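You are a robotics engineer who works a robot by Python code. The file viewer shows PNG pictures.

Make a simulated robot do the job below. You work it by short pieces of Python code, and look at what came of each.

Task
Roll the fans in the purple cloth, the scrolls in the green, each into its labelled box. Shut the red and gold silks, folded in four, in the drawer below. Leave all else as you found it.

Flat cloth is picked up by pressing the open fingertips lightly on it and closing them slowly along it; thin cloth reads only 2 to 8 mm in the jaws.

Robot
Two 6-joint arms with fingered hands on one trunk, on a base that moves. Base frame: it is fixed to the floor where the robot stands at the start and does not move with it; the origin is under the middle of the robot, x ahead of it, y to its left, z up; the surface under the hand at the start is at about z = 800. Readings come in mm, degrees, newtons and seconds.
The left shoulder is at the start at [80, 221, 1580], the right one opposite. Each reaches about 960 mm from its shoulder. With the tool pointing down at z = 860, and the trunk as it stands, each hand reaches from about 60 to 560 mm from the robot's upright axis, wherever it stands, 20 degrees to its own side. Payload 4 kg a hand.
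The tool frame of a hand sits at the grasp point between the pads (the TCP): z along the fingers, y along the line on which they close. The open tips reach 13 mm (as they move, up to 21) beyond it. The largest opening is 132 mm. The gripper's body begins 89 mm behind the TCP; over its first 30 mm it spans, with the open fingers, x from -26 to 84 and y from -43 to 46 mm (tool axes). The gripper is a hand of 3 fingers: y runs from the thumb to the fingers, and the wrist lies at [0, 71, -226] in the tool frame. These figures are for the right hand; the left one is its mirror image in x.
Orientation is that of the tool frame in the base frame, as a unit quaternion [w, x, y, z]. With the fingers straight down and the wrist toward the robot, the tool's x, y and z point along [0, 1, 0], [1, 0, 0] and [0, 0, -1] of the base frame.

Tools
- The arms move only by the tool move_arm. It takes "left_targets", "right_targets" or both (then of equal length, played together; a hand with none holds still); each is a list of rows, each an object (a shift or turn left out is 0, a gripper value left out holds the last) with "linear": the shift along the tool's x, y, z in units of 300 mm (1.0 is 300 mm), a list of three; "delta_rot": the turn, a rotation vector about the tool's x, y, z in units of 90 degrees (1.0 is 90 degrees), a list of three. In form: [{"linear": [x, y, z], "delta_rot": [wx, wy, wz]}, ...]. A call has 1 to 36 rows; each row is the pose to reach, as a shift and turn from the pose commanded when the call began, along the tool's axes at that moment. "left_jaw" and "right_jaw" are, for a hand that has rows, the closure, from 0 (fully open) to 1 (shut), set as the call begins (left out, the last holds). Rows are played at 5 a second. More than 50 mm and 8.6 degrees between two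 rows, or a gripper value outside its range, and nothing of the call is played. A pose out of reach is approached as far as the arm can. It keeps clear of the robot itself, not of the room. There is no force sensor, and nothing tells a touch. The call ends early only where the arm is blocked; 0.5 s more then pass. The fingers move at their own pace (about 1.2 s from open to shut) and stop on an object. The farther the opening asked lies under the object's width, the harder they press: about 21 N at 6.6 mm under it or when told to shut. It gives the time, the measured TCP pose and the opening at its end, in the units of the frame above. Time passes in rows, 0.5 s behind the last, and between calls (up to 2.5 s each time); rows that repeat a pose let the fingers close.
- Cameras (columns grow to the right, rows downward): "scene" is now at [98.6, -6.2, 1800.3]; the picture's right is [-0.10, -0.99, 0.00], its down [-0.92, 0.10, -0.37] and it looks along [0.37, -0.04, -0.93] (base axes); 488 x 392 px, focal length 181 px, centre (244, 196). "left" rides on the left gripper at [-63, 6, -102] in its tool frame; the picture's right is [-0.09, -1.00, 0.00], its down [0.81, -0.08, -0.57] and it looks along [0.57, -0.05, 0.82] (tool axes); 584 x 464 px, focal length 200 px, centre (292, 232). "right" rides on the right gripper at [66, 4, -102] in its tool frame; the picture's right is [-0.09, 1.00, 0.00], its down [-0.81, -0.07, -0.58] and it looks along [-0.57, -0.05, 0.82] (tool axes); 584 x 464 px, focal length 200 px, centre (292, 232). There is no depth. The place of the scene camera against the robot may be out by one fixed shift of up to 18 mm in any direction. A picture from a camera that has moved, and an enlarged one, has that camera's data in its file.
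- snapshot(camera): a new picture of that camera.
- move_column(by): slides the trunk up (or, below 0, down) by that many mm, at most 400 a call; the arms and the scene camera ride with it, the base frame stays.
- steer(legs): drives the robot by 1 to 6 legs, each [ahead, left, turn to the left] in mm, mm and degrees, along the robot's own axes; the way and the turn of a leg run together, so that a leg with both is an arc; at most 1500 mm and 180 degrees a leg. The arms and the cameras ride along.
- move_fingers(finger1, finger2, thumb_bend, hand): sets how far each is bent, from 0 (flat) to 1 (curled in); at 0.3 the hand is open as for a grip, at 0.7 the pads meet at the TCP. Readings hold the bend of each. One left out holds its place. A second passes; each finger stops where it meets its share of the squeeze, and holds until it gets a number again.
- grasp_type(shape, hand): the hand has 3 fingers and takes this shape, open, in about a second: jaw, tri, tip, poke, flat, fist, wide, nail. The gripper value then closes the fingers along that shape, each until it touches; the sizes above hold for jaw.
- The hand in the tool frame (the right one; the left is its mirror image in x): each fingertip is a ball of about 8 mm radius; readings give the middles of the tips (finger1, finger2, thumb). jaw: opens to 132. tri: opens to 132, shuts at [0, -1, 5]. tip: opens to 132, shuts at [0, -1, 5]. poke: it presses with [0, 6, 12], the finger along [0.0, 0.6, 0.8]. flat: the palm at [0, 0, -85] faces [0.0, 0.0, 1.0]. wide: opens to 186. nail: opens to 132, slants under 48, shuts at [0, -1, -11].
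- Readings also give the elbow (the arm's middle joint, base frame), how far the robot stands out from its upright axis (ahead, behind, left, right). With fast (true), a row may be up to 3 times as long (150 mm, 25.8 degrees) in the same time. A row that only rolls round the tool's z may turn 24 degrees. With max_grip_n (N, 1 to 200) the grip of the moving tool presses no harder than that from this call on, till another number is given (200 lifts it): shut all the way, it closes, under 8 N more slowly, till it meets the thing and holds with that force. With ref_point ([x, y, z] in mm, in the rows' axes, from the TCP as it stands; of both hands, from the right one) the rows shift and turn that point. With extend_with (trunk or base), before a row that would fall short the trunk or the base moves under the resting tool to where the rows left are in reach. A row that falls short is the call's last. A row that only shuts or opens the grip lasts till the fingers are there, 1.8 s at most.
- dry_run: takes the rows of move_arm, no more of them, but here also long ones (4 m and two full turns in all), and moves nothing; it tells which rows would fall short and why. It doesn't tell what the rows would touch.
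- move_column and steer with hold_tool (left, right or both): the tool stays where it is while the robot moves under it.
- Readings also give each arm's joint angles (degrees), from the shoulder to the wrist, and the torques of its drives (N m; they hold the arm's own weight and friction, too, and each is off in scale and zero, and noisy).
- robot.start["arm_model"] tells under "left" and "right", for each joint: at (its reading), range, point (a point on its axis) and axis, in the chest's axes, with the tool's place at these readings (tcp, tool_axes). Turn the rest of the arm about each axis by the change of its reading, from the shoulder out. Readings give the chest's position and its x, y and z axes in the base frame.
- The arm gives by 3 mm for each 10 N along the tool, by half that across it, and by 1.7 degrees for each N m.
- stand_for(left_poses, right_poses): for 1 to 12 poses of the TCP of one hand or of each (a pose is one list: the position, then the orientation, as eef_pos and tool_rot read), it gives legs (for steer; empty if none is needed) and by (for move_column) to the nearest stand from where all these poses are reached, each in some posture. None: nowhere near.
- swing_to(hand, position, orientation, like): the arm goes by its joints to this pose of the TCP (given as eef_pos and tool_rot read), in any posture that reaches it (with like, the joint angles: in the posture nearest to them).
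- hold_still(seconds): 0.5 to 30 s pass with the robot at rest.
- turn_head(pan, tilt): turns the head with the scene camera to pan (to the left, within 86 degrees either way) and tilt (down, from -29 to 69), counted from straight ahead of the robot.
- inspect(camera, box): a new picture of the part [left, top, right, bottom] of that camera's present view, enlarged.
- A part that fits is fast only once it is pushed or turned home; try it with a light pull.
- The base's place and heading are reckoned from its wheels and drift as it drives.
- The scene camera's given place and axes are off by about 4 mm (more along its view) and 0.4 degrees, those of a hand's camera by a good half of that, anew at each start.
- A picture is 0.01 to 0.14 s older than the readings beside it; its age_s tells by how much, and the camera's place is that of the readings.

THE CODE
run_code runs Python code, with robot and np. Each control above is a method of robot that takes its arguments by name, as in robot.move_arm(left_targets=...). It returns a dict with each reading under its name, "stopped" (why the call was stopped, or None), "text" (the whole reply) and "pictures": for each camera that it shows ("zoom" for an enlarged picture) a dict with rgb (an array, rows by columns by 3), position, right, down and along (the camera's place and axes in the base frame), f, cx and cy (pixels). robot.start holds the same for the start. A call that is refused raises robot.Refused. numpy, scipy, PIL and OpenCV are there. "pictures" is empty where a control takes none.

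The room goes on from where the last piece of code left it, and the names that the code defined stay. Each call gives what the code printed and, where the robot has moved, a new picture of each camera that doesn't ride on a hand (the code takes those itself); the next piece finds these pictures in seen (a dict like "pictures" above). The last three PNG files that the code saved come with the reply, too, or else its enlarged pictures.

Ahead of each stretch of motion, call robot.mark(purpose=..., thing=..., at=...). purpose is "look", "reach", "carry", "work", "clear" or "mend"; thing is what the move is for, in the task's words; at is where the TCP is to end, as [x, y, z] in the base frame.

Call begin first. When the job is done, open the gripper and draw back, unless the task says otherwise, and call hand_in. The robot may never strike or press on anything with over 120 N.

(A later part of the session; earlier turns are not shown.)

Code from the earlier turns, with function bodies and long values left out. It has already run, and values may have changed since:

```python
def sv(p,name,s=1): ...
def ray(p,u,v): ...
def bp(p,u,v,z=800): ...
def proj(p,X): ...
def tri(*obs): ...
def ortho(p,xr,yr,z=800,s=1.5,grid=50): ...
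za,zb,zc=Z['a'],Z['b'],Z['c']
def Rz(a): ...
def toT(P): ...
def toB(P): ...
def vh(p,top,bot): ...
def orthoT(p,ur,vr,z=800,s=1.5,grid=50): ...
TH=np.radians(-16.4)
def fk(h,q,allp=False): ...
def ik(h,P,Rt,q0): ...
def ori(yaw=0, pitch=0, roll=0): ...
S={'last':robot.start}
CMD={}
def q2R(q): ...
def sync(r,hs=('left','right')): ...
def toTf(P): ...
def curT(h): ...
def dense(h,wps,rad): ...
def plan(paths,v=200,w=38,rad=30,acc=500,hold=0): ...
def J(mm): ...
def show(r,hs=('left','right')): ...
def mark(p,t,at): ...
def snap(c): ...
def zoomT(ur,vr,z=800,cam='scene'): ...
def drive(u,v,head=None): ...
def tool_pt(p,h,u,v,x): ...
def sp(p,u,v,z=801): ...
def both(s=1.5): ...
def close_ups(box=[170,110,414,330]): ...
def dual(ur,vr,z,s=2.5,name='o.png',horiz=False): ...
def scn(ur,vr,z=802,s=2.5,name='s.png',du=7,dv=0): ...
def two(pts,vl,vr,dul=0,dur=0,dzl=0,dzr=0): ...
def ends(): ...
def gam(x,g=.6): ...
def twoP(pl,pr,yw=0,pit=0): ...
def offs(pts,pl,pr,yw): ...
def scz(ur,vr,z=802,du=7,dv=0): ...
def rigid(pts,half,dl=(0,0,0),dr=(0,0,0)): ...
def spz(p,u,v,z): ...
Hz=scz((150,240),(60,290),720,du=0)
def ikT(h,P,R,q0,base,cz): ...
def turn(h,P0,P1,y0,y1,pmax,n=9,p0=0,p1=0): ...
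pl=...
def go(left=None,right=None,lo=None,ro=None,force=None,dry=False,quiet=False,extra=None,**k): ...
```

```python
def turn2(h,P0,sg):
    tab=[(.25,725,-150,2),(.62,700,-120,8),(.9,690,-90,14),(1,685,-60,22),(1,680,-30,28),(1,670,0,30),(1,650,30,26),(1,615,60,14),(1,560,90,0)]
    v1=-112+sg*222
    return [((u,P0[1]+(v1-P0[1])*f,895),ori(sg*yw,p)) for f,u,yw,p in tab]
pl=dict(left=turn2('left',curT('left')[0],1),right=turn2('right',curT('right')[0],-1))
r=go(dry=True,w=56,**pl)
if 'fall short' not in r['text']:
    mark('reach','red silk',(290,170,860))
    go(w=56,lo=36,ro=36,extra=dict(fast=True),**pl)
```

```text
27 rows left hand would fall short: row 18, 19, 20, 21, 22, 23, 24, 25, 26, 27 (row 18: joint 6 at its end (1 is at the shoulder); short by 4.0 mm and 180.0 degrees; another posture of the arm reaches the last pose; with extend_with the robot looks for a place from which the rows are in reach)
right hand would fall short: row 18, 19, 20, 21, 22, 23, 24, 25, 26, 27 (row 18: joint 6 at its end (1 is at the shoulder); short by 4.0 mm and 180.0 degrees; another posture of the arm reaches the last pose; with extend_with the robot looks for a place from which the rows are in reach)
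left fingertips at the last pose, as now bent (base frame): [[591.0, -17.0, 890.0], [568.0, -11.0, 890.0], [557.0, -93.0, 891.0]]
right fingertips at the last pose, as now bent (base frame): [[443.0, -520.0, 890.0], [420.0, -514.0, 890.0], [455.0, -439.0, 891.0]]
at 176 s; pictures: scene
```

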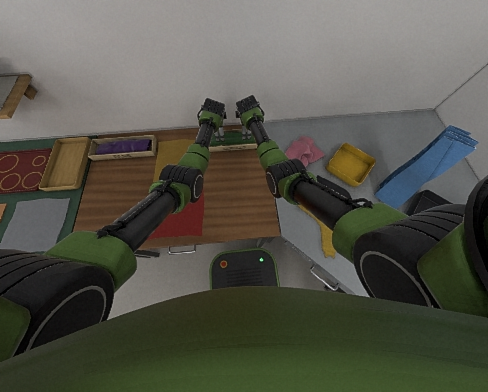

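```python
_plan=plan
def plan(paths,**k):
    out,poses=_plan(paths,**k)
    for h,rows in out.items():
        prev=np.zeros(3)
        for r_ in rows:
            w=np.array(r_['delta_rot']);n=np.linalg.norm(w)
            if n>1e-6:
                alt=w*(n-4)/n
                if np.linalg.norm(alt-prev)<np.linalg.norm(w-prev): w=alt
            r_['delta_rot']=w.tolist();prev=w
    return out,poses
r=go(dry=True,w=56,**pl)
if 'fall short' not in r['text']:
    mark('reach','red silk',(290,170,860))
    go(w=56,lo=36,ro=36,extra=dict(fast=True),**pl)
```

```text
27 rows every row is in reach
left fingertips at the last pose, as now bent (base frame): [[591.0, -17.0, 890.0], [568.0, -11.0, 890.0], [557.0, -93.0, 891.0]]
right fingertips at the last pose, as now bent (base frame): [[443.0, -520.0, 890.0], [420.0, -514.0, 890.0], [455.0, -439.0, 891.0]]
left T [559.9 110.8 895.8] cmd [560. 110. 895.] gap 35.9 tips [[-11.8, 26.2, 4.4], [12.2, 26.1, 5.2], [0.9, -27.3, 3.4]] q [8.6, 18.9, 0.0, 86.6, 41.9, -107.2, 93.4] tq [0.06, 15.31, 0.47, 6.68, 0.57, -0.14, -0.04]
right T [ 559.7 -334.2  895.5] cmd [ 560. -334.  895.] gap 35.0 tips [[12.1, 25.4, 4.8], [-11.6, 25.2, 4.8], [0.1, -26.9, 4.0]] q [8.3, 18.7, 0.0, 86.8, 41.9, -107.0, 93.7] tq [-1.55, 15.56, -0.58, 6.98, 0.43, -0.08, -0.03]
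t 181.5 stopped None chest 1410.4
at 181 s; pictures: scene
```

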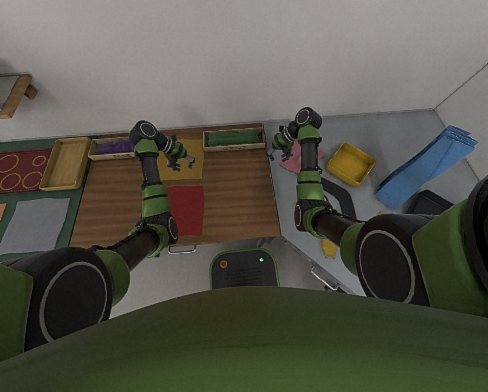

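```python
La,Ra=both(2);_=scn((680,850),(-320,60),825,s=3)
```

```text
at 181 s; pictures: l.png, r.png, s.png
```

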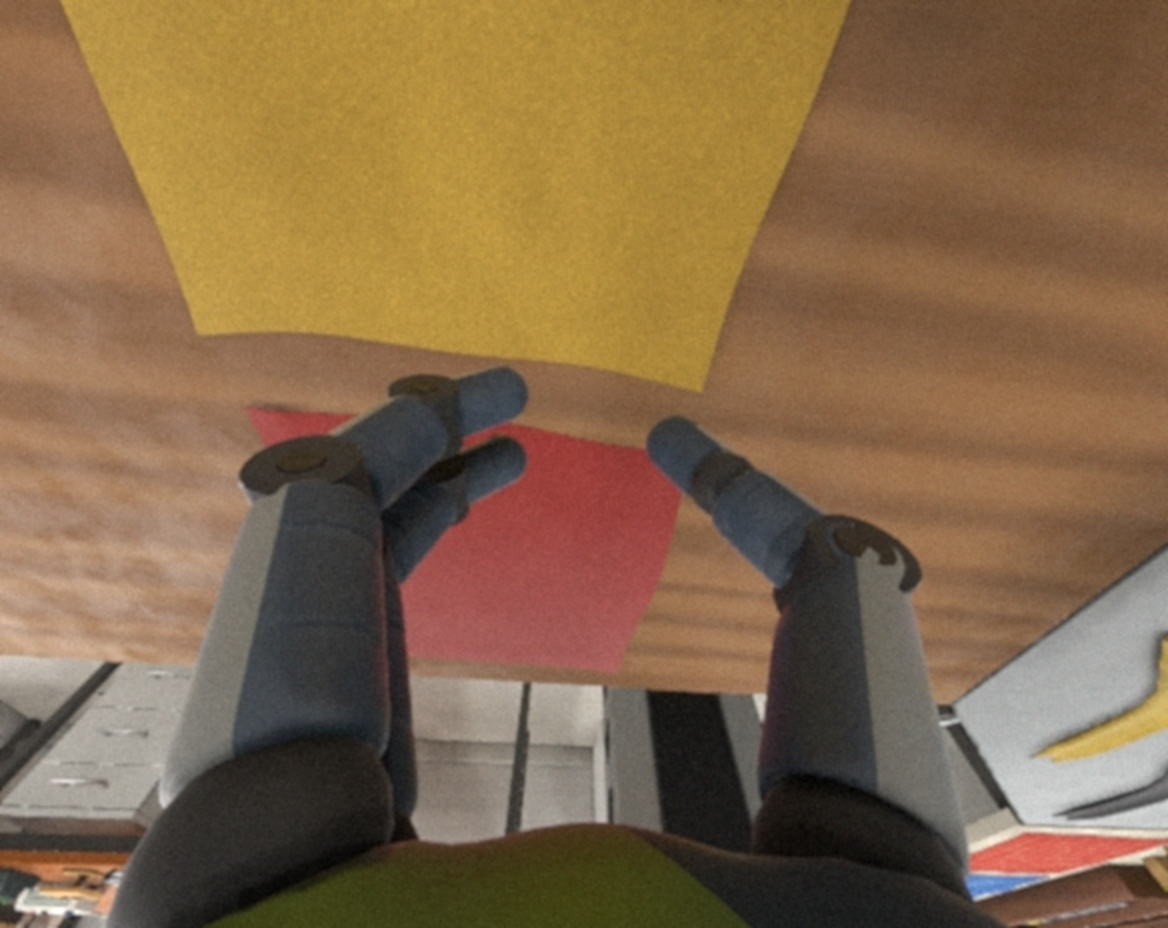

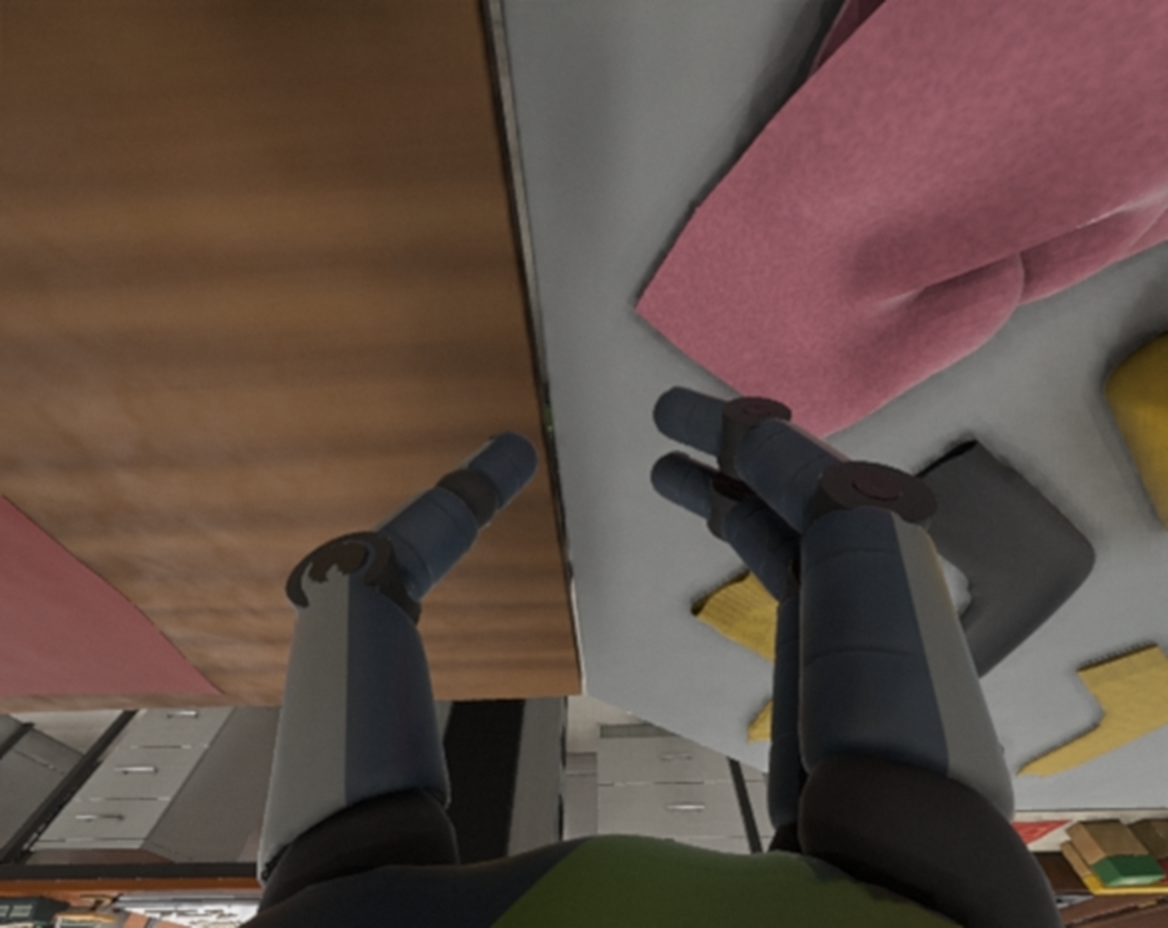

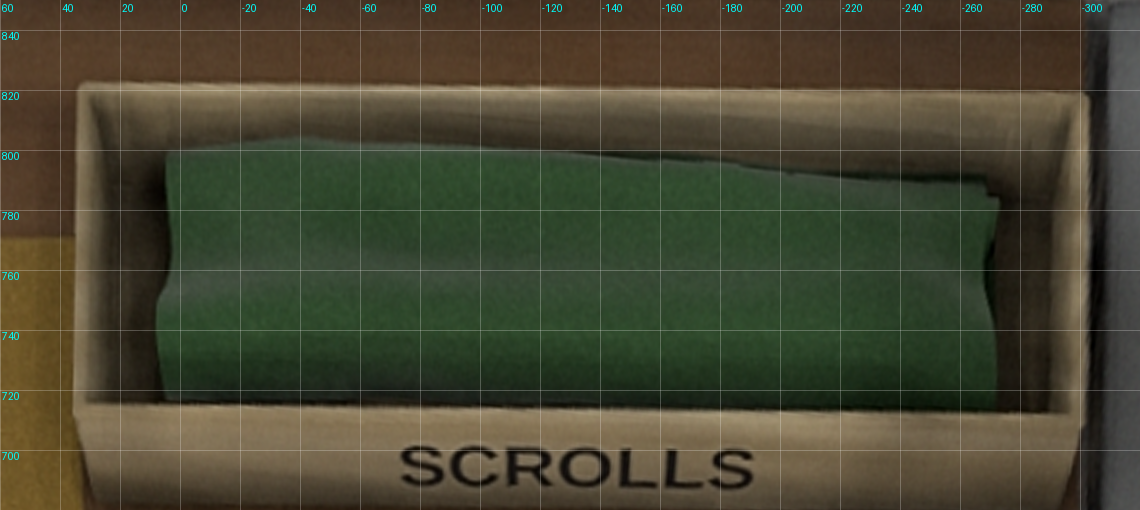

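```python
def hline(p,u,v):
    o,d=ray(p,u/2,v/2);return toTf(o)[:2],toTf(d)[:2]
def cross(a,b):
    t=np.linalg.solve(np.c_[a[1],-b[1]],b[0]-a[0]);return (a[0]+t[0]*a[1]).round()
print('black left edge',cross(hline(La,655,760),hline(Ra,443,760)),'black right edge',cross(hline(La,735,760),hline(Ra,517,760)))
print(S['last']['robot x, y, heading'])
```

```text
black left edge [-80. -54.] black right edge [ -67. -174.]
[-47.9, -102.7, -16.5]
at 181 s; pictures: none, as the robot has not moved
```

```python
mark('reach','red silk',(290,170,860))
r=robot.steer(legs=[[0,190,0],[95,90,0]]);S['last']=r;sync(r);print(r['stopped'],r['robot x, y, heading'],toT([*r['robot x, y, heading'][:2],0]));show(r)
P=scn((200,830),(0,340),802,s=2)
```

```text
None [124.6, 136.4, -16.8] [ 81. 166.   0.]
left T [655.5 387.4 895.7] cmd [655.5 387.4 895.7] gap 35.9 tips [[-11.8, 26.2, 4.4], [12.2, 26.1, 5.2], [0.9, -27.3, 3.4]] q [8.6, 18.9, 0.0, 86.6, 41.9, -107.2, 93.4] tq [-0.09, 16.0, 0.46, 6.87, 0.51, 0.07, -0.1]
right T [653.6 -56.9 895.4] cmd [653.6 -56.9 895.4] gap 35.0 tips [[12.1, 25.4, 4.8], [-11.6, 25.2, 4.8], [0.1, -26.9, 4.0]] q [8.3, 18.8, 0.0, 86.6, 41.9, -106.9, 93.7] tq [-1.59, 16.09, -0.56, 6.6, 0.45, 0.08, -0.1]
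t 184.7 stopped None chest 1410.4
at 185 s; pictures: scene, s.png
```

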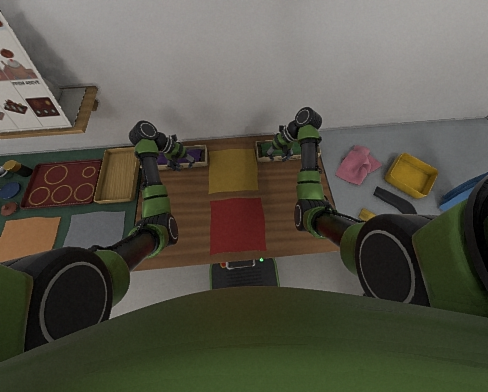

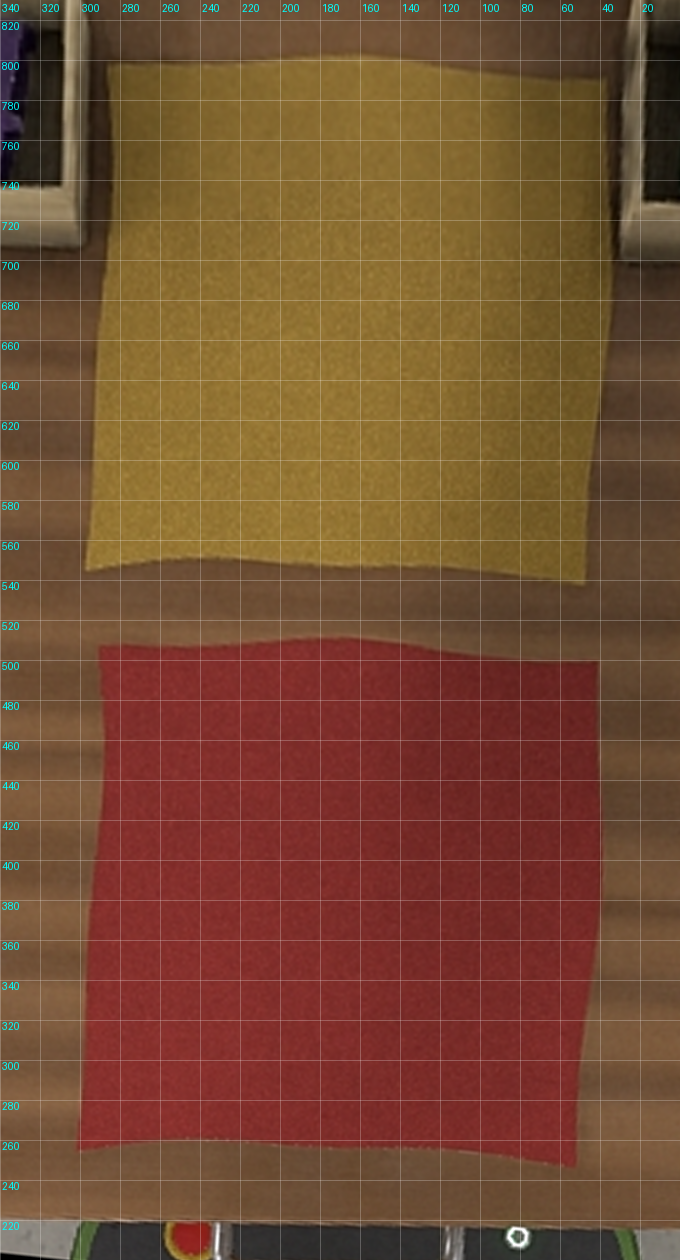

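```python
def along(pl,pr,yw=0,rl=0):
    return dict(left=[(p,ori(90+yw,0,rl)) for p in pl],right=[(p,ori(-90+yw,0,rl)) for p in pr])
pl=along([(330,250,880),(294,174.3,850),(294,174.3,828)],[(500,90,880),(464,166,850),(464,166,828)],-2.6)
r=go(dry=True,v=220,rad=40,**pl)
if 'fall short' not in r['text']:
    mark('reach','red silk',(294,174,813))
    go(v=220,rad=40,**pl);dual((220,540),(20,320),802,s=2.2,horiz=True)
```

```text
13 rows every row is in reach
left fingertips at the last pose, as now bent (base frame): [[352.0, 105.0, 822.0], [329.0, 113.0, 822.0], [323.0, 59.0, 823.0]]
right fingertips at the last pose, as now bent (base frame): [[496.0, 0.0, 822.0], [473.0, 8.0, 822.0], [502.0, 54.0, 823.0]]
left T [294.4 174.6 827.1] cmd [294.  174.3 828. ] gap 35.9 tips [[-11.8, 26.2, 4.4], [12.2, 26.1, 5.2], [0.9, -27.3, 3.4]] q [-45.9, -28.8, 0.0, 123.3, 30.5, -67.7, 128.6] tq [-0.2, 0.14, 0.51, 6.68, 0.47, 0.25, -0.03]
right T [464.6 166.  827. ] cmd [464. 166. 828.] gap 35.0 tips [[12.1, 25.4, 4.8], [-11.6, 25.2, 4.8], [0.1, -26.9, 4.0]] q [-26.6, -6.8, 0.0, 106.3, 35.0, -79.8, 118.7] tq [-1.68, 8.1, -0.43, 6.87, 0.37, 0.26, -0.1]
t 188.6 stopped None chest 1410.4
at 189 s; pictures: scene, o.png
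```

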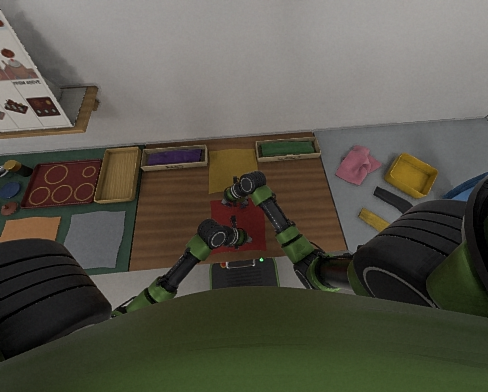

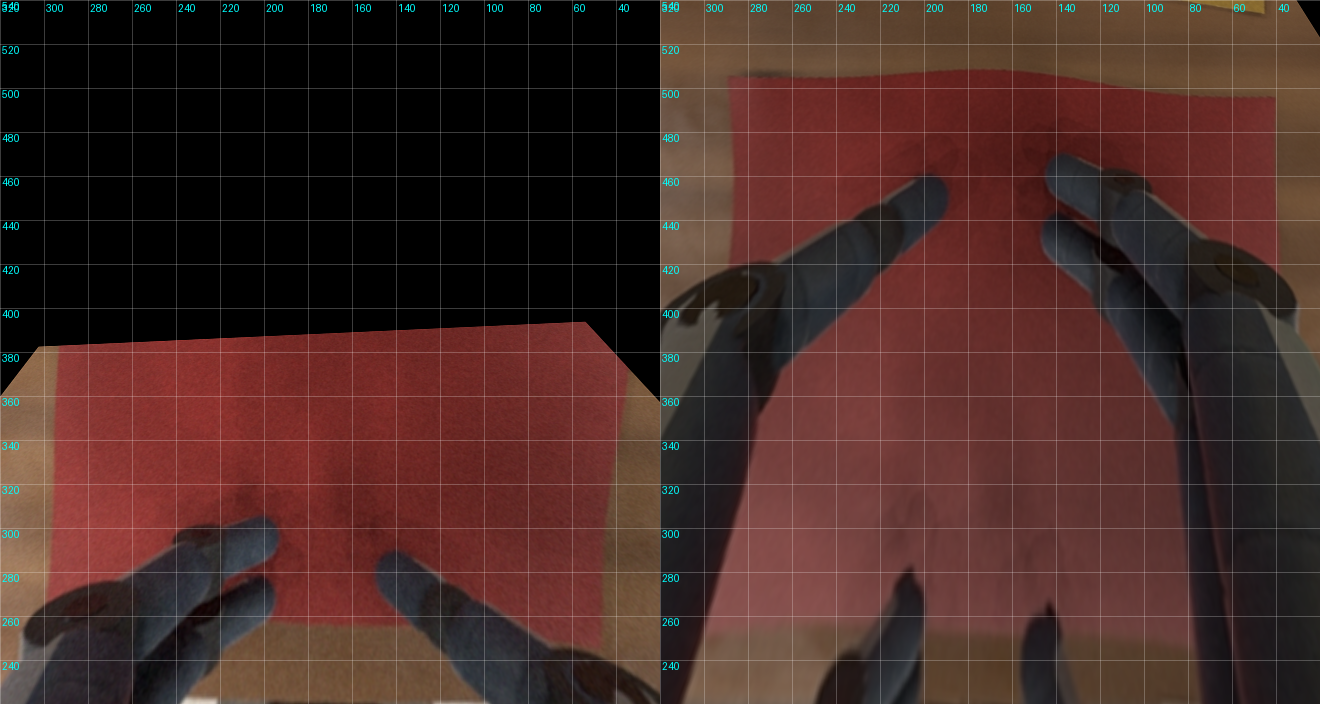

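```python
go(v=50,**along([(294,172.7,813.0)],[(464,164.2,812.8)],-2.6))
mark('work','red silk',(294,172.7,814))
go(lo=0,ro=0,force=7,hold=1,**along([(294,172.7,813.6)],[(464,164.2,813.4)],-2.6))
both();P=scn((200,560),(0,340),802,s=2)
```

```text
left T [294.7 173.1 814.6] cmd [294.  172.7 813. ] gap 36.4 tips [[-11.8, 26.2, 4.4], [12.2, 26.1, 5.2], [0.9, -27.3, 3.4]] q [-46.1, -28.3, 0.0, 120.9, 30.7, -66.0, 127.8] tq [0.47, -0.49, 0.63, 5.17, 0.14, 0.31, -0.22]
right T [464.9 164.9 814.6] cmd [464.  164.2 812.8] gap 36.2 tips [[12.1, 25.4, 4.8], [-11.6, 25.2, 4.8], [0.1, -26.9, 4.0]] q [-26.3, -6.9, 0.0, 104.3, 35.5, -78.1, 117.1] tq [-1.82, 4.74, -0.41, 4.74, -0.1, -0.08, 0.01]
t 189.8 stopped None chest 1410.7
left T [295.1 171.9 814.6] cmd [294.  172.7 813.6] gap 7.3 tips [[-12.1, 13.0, 4.5], [11.9, 12.7, 4.3], [-0.5, -10.8, 3.7]] q [-46.1, -28.4, 0.0, 121.0, 31.0, -65.7, 127.6] tq [0.32, -2.36, 0.34, 5.51, 0.16, -0.19, -0.07]
right T [465.5 164.3 814.3] cmd [464.  164.2 813.4] gap 12.2 tips [[11.9, 14.3, 5.0], [-12.1, 13.6, 4.7], [0.0, -12.8, 4.4]] q [-26.2, -6.9, 0.0, 104.2, 35.5, -78.2, 117.0] tq [-1.58, 5.96, -0.45, 5.34, -0.02, 0.05, -0.01]
t 191.2 stopped None chest 1410.4
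at 192 s; pictures: scene, l.png, r.png, s.png
```

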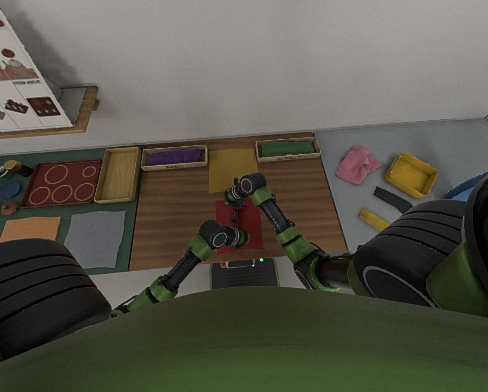

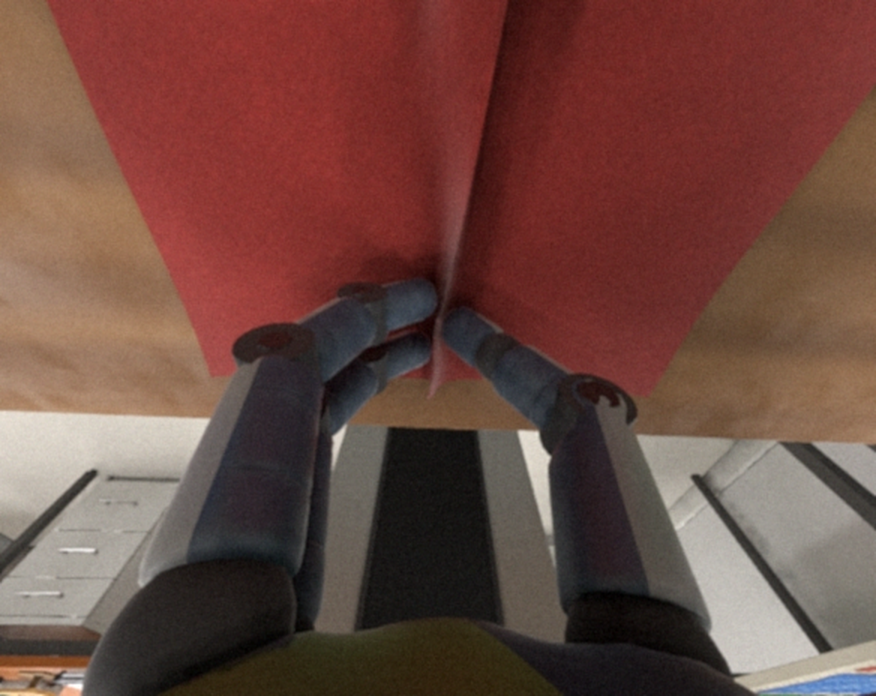

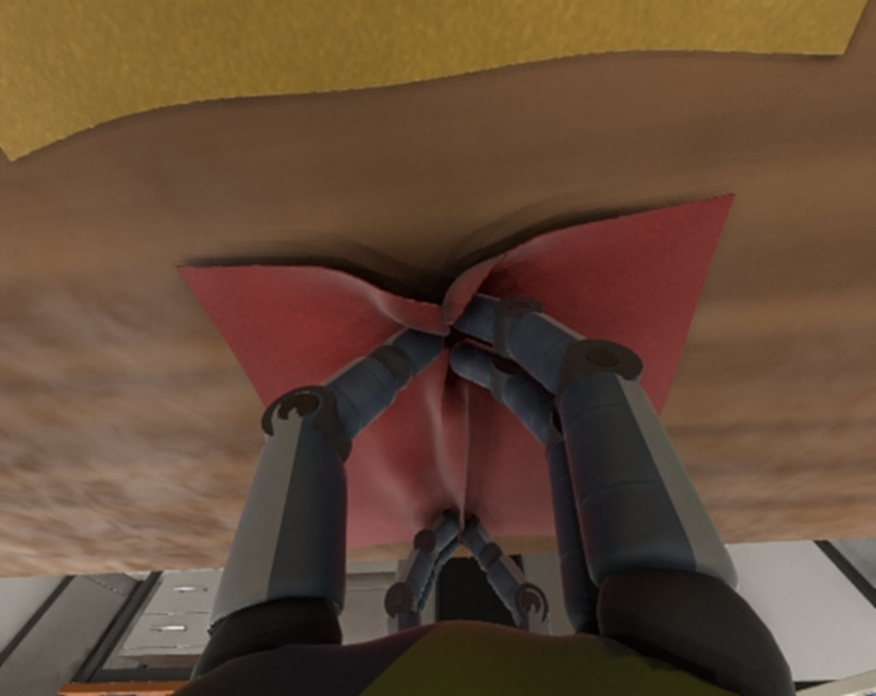

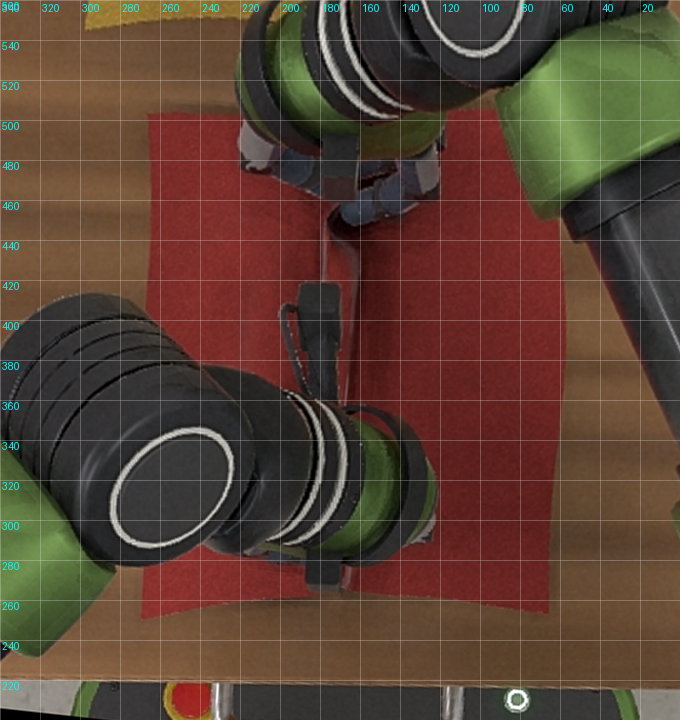

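```python
close_ups([200,130,384,300]);sv(gam(robot.inspect(camera='right',box=[220,150,380,290])['pictures']['zoom']['rgb']),'r.png',2)
```

```text
at 192 s; pictures: c.png, r.png
```

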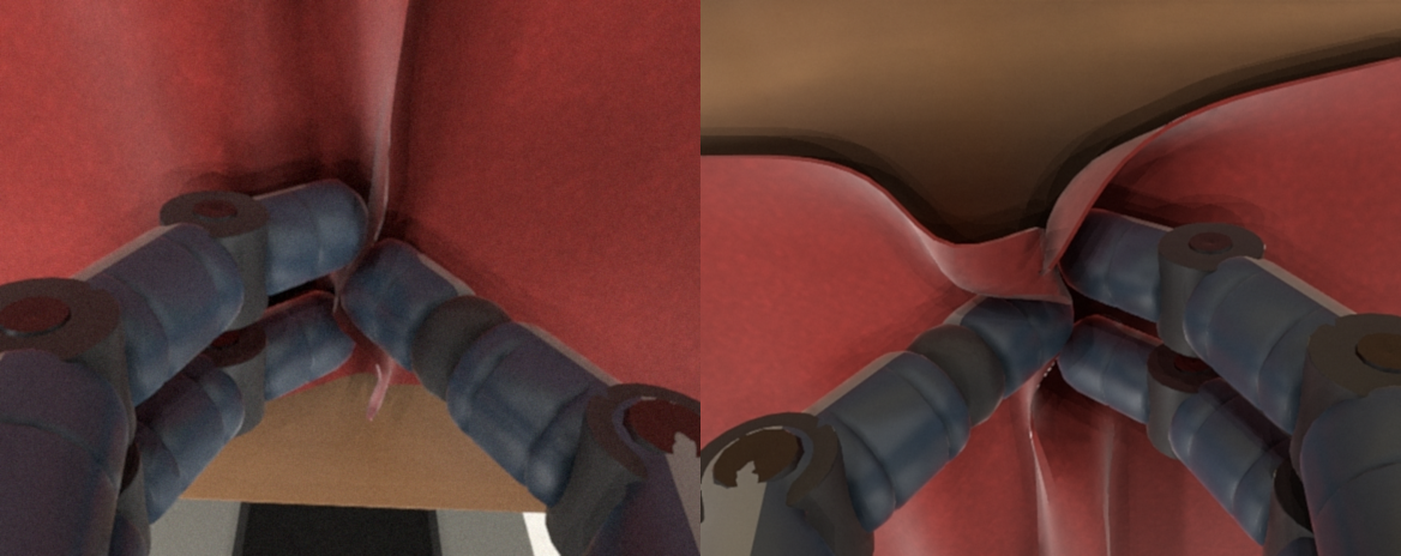

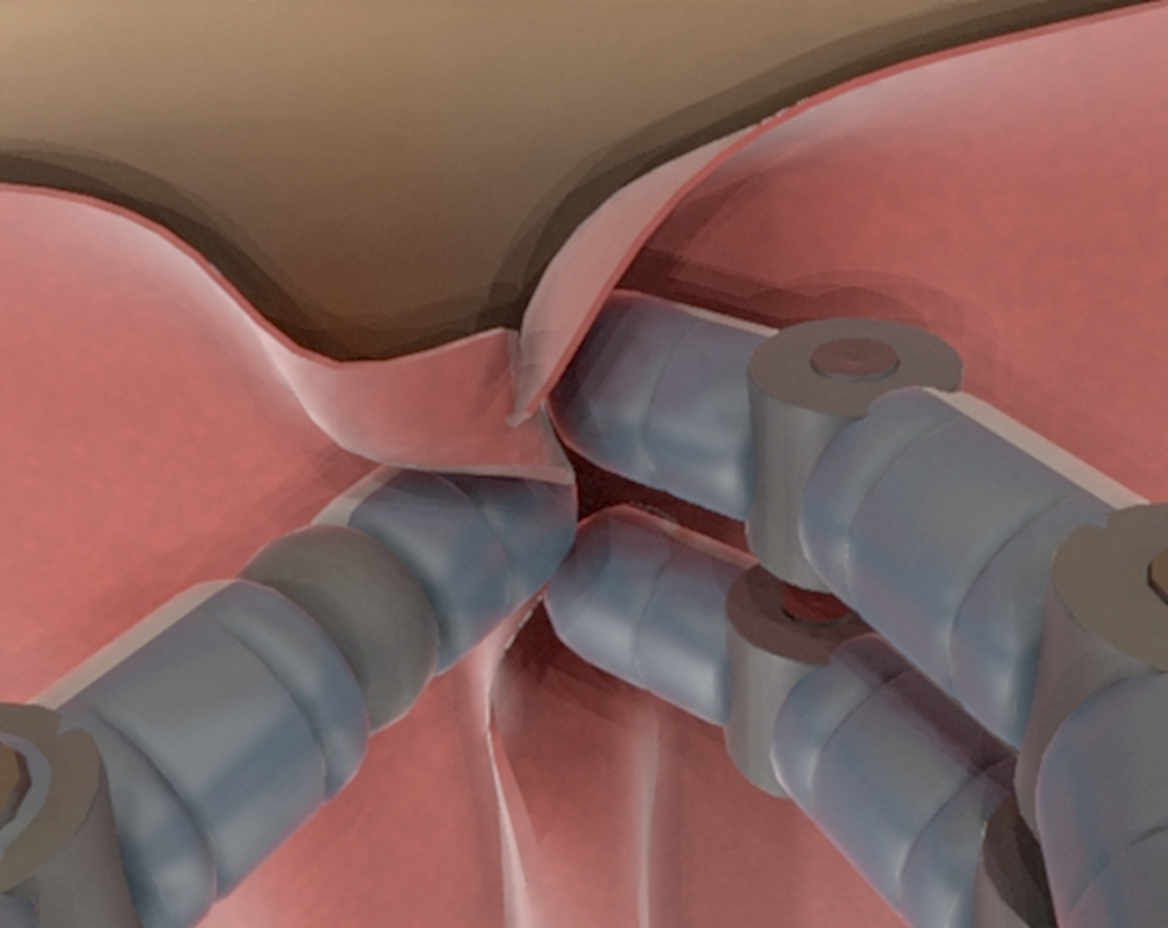

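```python
go(v=70,**along([(293,172.7,850)],[(465,164.2,850)],-2.6))
both();P=scn((200,560),(0,340),802,s=2)
```

```text
left T [294.3 173.1 849.6] cmd [293.  172.7 850. ] gap 0.0 tips [[-11.8, 7.2, 7.0], [11.1, 6.9, 5.7], [-0.5, -5.3, 5.5]] q [-46.5, -28.6, 0.0, 127.0, 29.2, -70.7, 131.2] tq [-1.03, -0.62, 0.31, 6.42, 0.7, 0.08, 0.12]
right T [465.5 164.4 848.6] cmd [465.  164.2 850. ] gap 0.0 tips [[12.6, 6.7, 6.2], [-12.5, 5.0, 6.5], [-0.5, -6.7, 4.4]] q [-26.2, -6.5, 0.0, 109.6, 34.8, -83.0, 120.5] tq [-1.13, 9.06, -0.23, 7.14, 0.19, 0.52, -0.21]
t 193.8 stopped None chest 1410.4
at 194 s; pictures: scene, l.png, r.png, s.png
```

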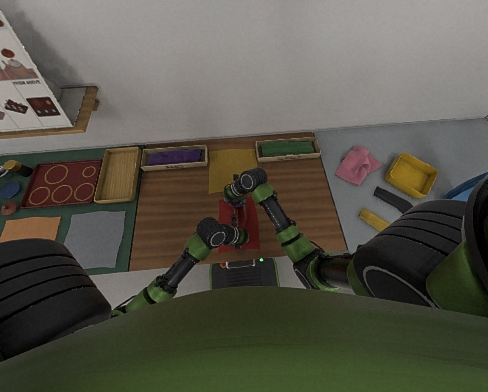

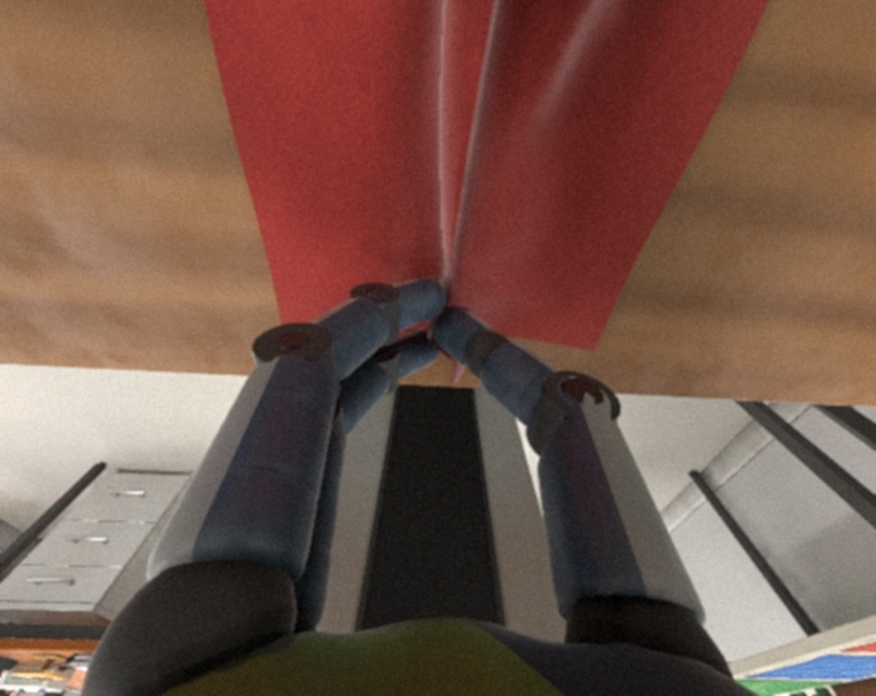

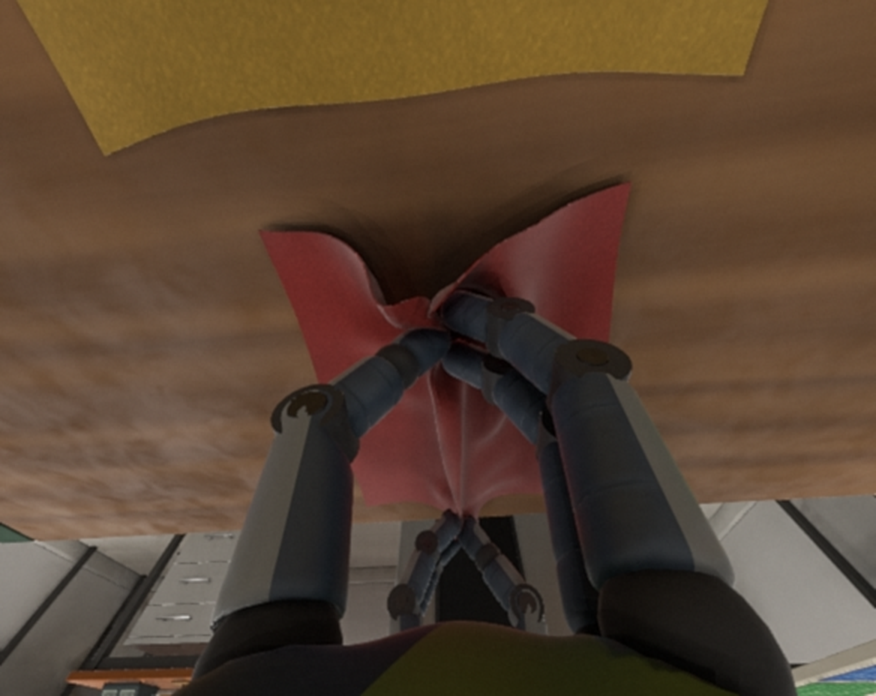

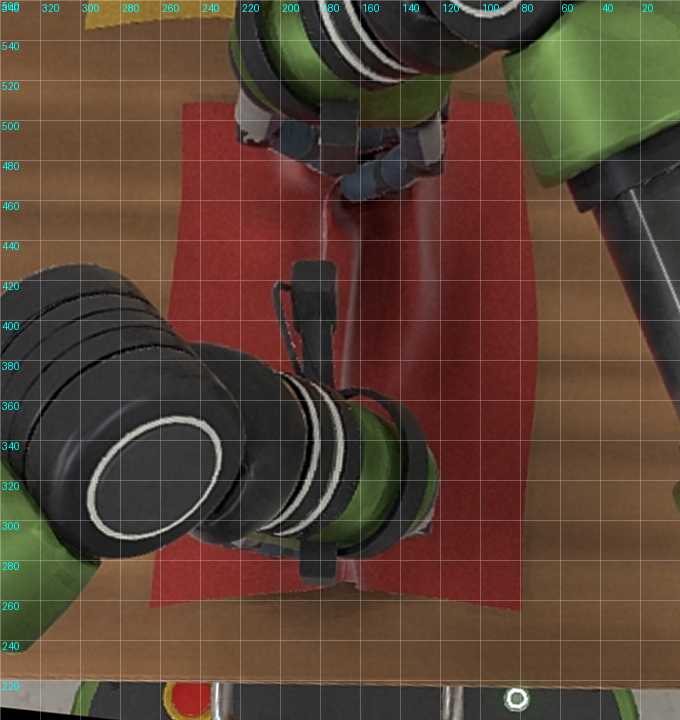

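```python
go(v=90,**along([(293,165,926)],[(465,157,926)],-2.6))
both();P=scn((200,560),(0,340),802,s=2)
```

```text
left T [294.4 165.7 925.7] cmd [293. 165. 926.] gap 0.0 tips [[-11.8, 7.2, 7.0], [11.1, 6.9, 5.7], [-0.5, -5.3, 5.5]] q [-48.0, -25.6, 0.0, 138.1, 26.9, -82.5, 139.3] tq [-0.62, -0.01, 0.65, 6.68, 0.83, -0.11, 0.21]
right T [466.2 157.  924.8] cmd [465. 157. 926.] gap 0.0 tips [[12.6, 6.7, 6.2], [-12.5, 5.0, 6.5], [-0.5, -6.7, 4.4]] q [-25.0, -4.2, 0.0, 120.4, 35.1, -94.3, 127.0] tq [-0.81, 9.51, -0.49, 7.21, 0.16, 0.54, -0.2]
t 195.6 stopped None chest 1410.4
at 197 s; pictures: scene, l.png, r.png, s.png
```

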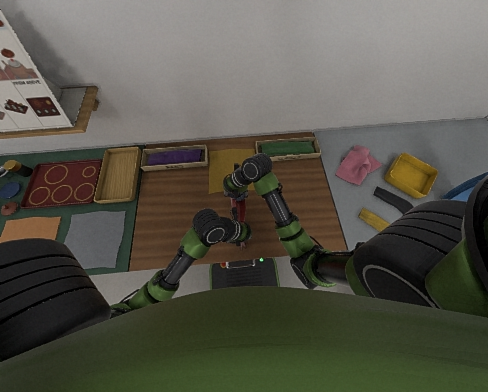

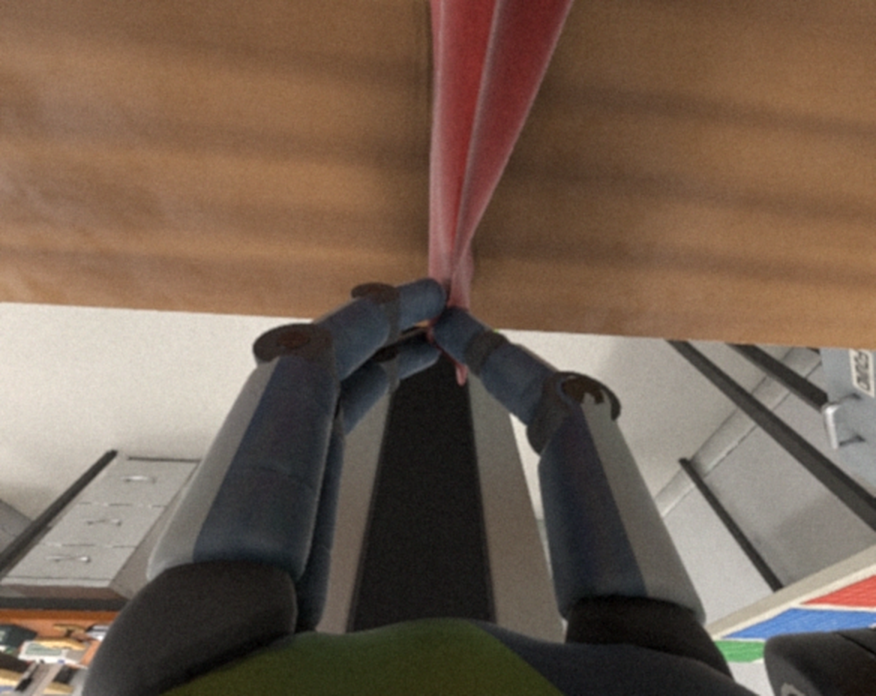

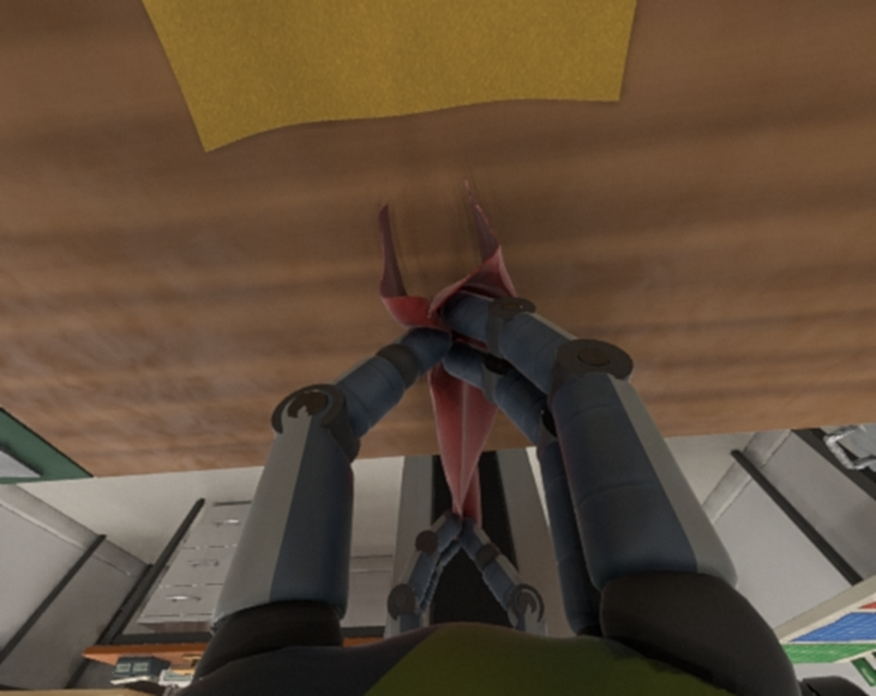

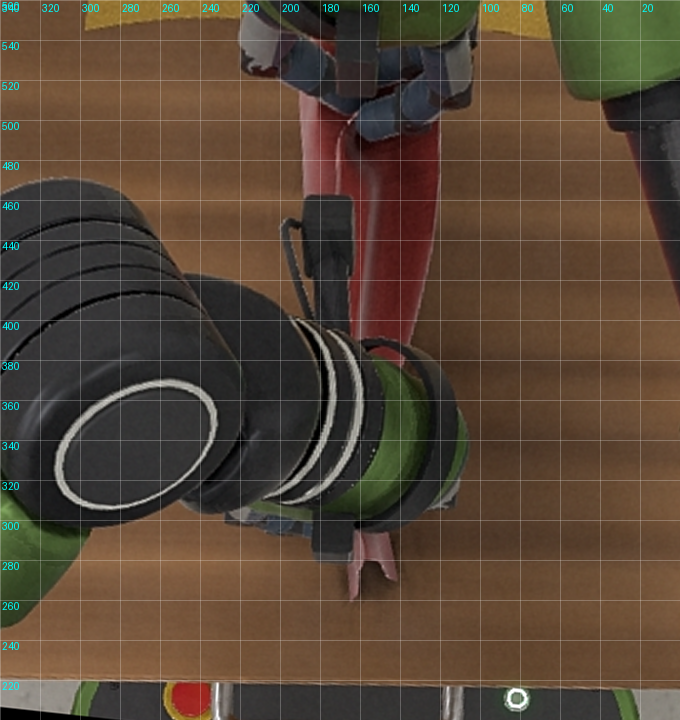

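```python
def lay(ul,ur,tab,dvr=0):
    return dict(left=[((ul,v,z),ori(90+yw,0,rl)) for v,z,rl,yw in tab],right=[((ur,v+dvr*f,z),ori(-90+yw,0,rl)) for (v,z,rl,yw),f in zip(tab,np.linspace(.6,0,len(tab)))])
pl=lay(292,467,[(185,913,-3,-2),(235,892,-12,-1),(290,852,-24,-.4),(322,824,-28,-.4)],dvr=-8)
r=go(dry=True,v=90,**pl)
if 'fall short' not in r['text']:
    mark('work','red silk',(292,322,824))
    go(v=90,rad=25,**pl);both();P=scn((200,560),(100,400),802,s=2.5)
```

```text
12 rows left hand would fall short: row 8, 9, 10, 11, 12 (row 8: the arm would meet the robot's body; short by 8.0 mm and 1.0 degrees; the last pose is in reach with the trunk moved by 150.0 mm; with extend_with the robot looks for a place from which the rows are in reach)
left fingertips at the last pose, as now bent (base frame): [[384.0, 226.0, 815.0], [361.0, 233.0, 815.0], [370.0, 220.0, 821.0]]
right fingertips at the last pose, as now bent (base frame): [[548.0, 165.0, 821.0], [526.0, 173.0, 820.0], [541.0, 181.0, 815.0]]
at 197 s; pictures: scene
```

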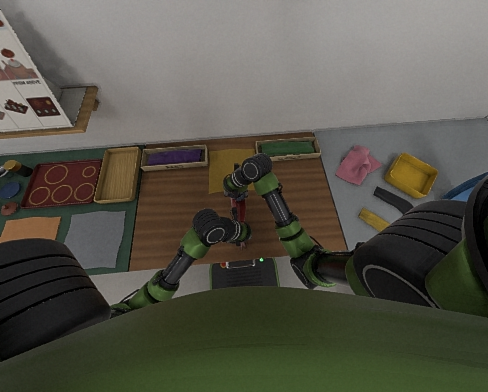

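```python
pl=lay(292,467,[(145,913,3,-2),(97,892,12,-1),(44,852,24,-.4),(14,824,28,-.4)],dvr=-8)
r=go(dry=True,v=90,**pl)
if 'fall short' not in r['text']:
    mark('work','red silk',(292,14,824))
    go(v=90,rad=25,**pl);both();P=scn((200,560),(-60,240),802,s=2.5)
```

```text
12 rows left hand would fall short: row 10, 11, 12 (row 10: the arm would meet the other arm; short by 15.0 mm and 2.0 degrees; the last pose is in reach with the trunk moved by 100.0 mm; with extend_with the robot looks for a place from which the rows are in reach)
left fingertips at the last pose, as now bent (base frame): [[299.0, -64.0, 821.0], [276.0, -57.0, 821.0], [284.0, -71.0, 817.0]]
right fingertips at the last pose, as now bent (base frame): [[463.0, -125.0, 814.0], [441.0, -117.0, 815.0], [455.0, -110.0, 822.0]]
at 197 s; pictures: scene
```

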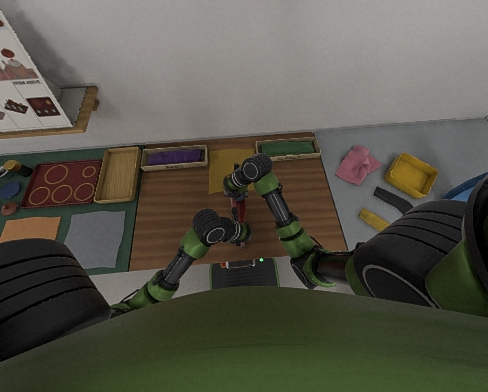

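```python
def lay2(near,far,un,uf,tab,kn,dvf=0):
    Y={'left':90,'right':-90}
    return {near:[((un,v,z-2*(1-kn)*abs(rl)/28),ori(Y[near]+yw,0,rl*kn)) for v,z,rl,yw in tab],far:[((uf,v+dvf*f,z),ori(Y[far]+yw,0,rl)) for (v,z,rl,yw),f in zip(tab,np.linspace(.6,0,len(tab)))]}
for kn in (.6,.4,.2):
    pl=lay2('left','right',292,467,[(148,913,3,-2),(102,892,12,-1),(52,852,24,-.4),(24,824,28,-.4)],kn,dvf=-8)
    r=go(dry=True,v=90,**pl)
    if 'fall short' not in r['text']:
        print(kn);mark('work','red silk',(292,24,824))
        go(v=90,rad=25,**pl);both();P=scn((200,560),(-60,240),802,s=2.5);break
```

```text
11 rows every row is in reach
left fingertips at the last pose, as now bent (base frame): [[301.0, -55.0, 819.0], [278.0, -48.0, 819.0], [287.0, -62.0, 816.0]]
right fingertips at the last pose, as now bent (base frame): [[466.0, -116.0, 814.0], [444.0, -107.0, 815.0], [458.0, -101.0, 822.0]]
0.6
left T [293.6  22.9 822.3] cmd [292.   24.  823.2] gap 0.0 tips [[-11.8, 7.2, 7.0], [11.1, 6.9, 5.7], [-0.5, -5.3, 5.5]] q [-69.8, 0.5, 0.0, 99.7, 8.0, -78.6, 159.4] tq [-1.13, 9.23, 0.34, 6.7, 1.05, -0.02, 0.34]
right T [467.1  22.9 823.2] cmd [467.  24. 824.] gap 0.0 tips [[12.6, 6.7, 6.2], [-12.5, 5.0, 6.5], [-0.5, -6.7, 4.4]] q [16.1, -9.0, 0.0, 98.0, 66.8, -104.7, 83.1] tq [-1.79, 8.27, -0.36, 6.75, 0.63, 0.75, -0.41]
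t 199.5 stopped None chest 1410.4
at 199 s; pictures: scene, l.png, r.png, s.png
```

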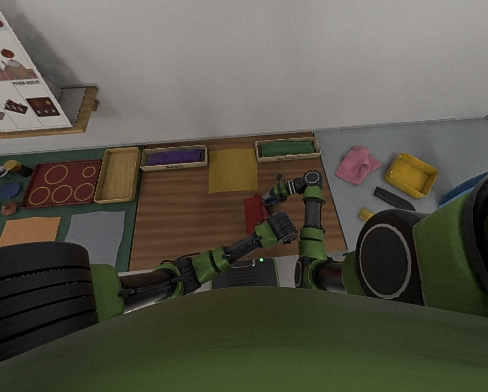

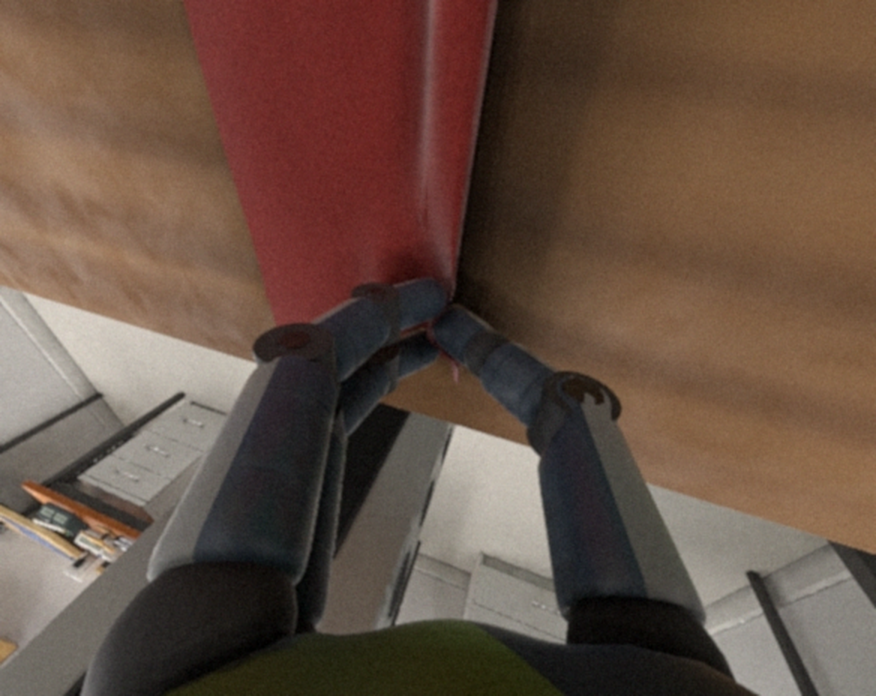

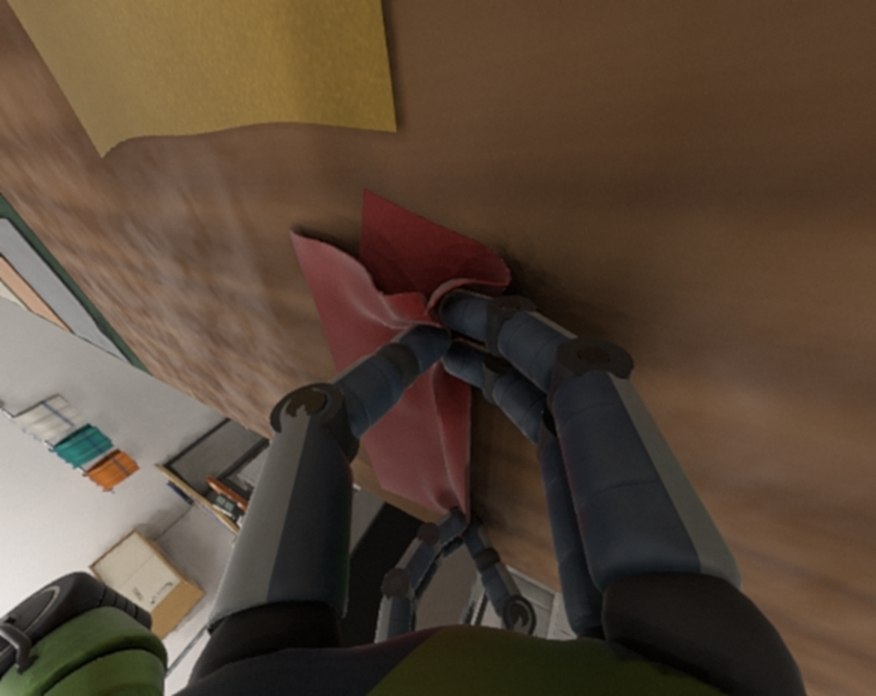

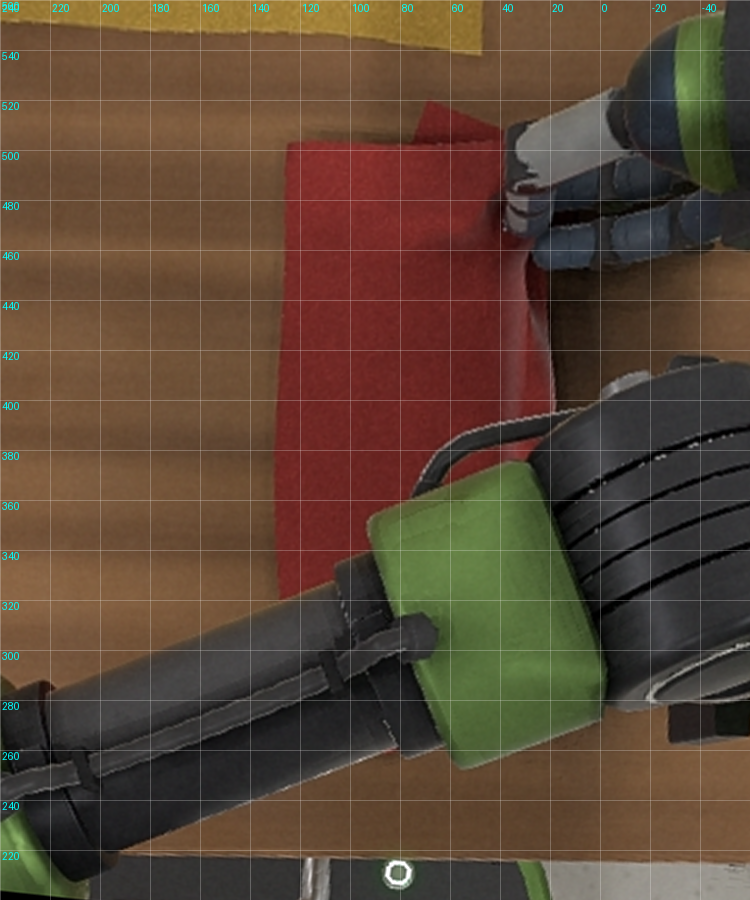

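```python
sv(gam(robot.inspect(camera='right',box=[180,110,380,280])['pictures']['zoom']['rgb']),'r.png',2)
sv(gam(zoomT((400,540),(-20,140),810)['rgb']),'s.png',2)
sv(gam(robot.inspect(camera='right',box=[220,230,380,380])['pictures']['zoom']['rgb']),'r2.png',1.6)
```

```text
at 199 s; pictures: r.png, s.png, r2.png
```

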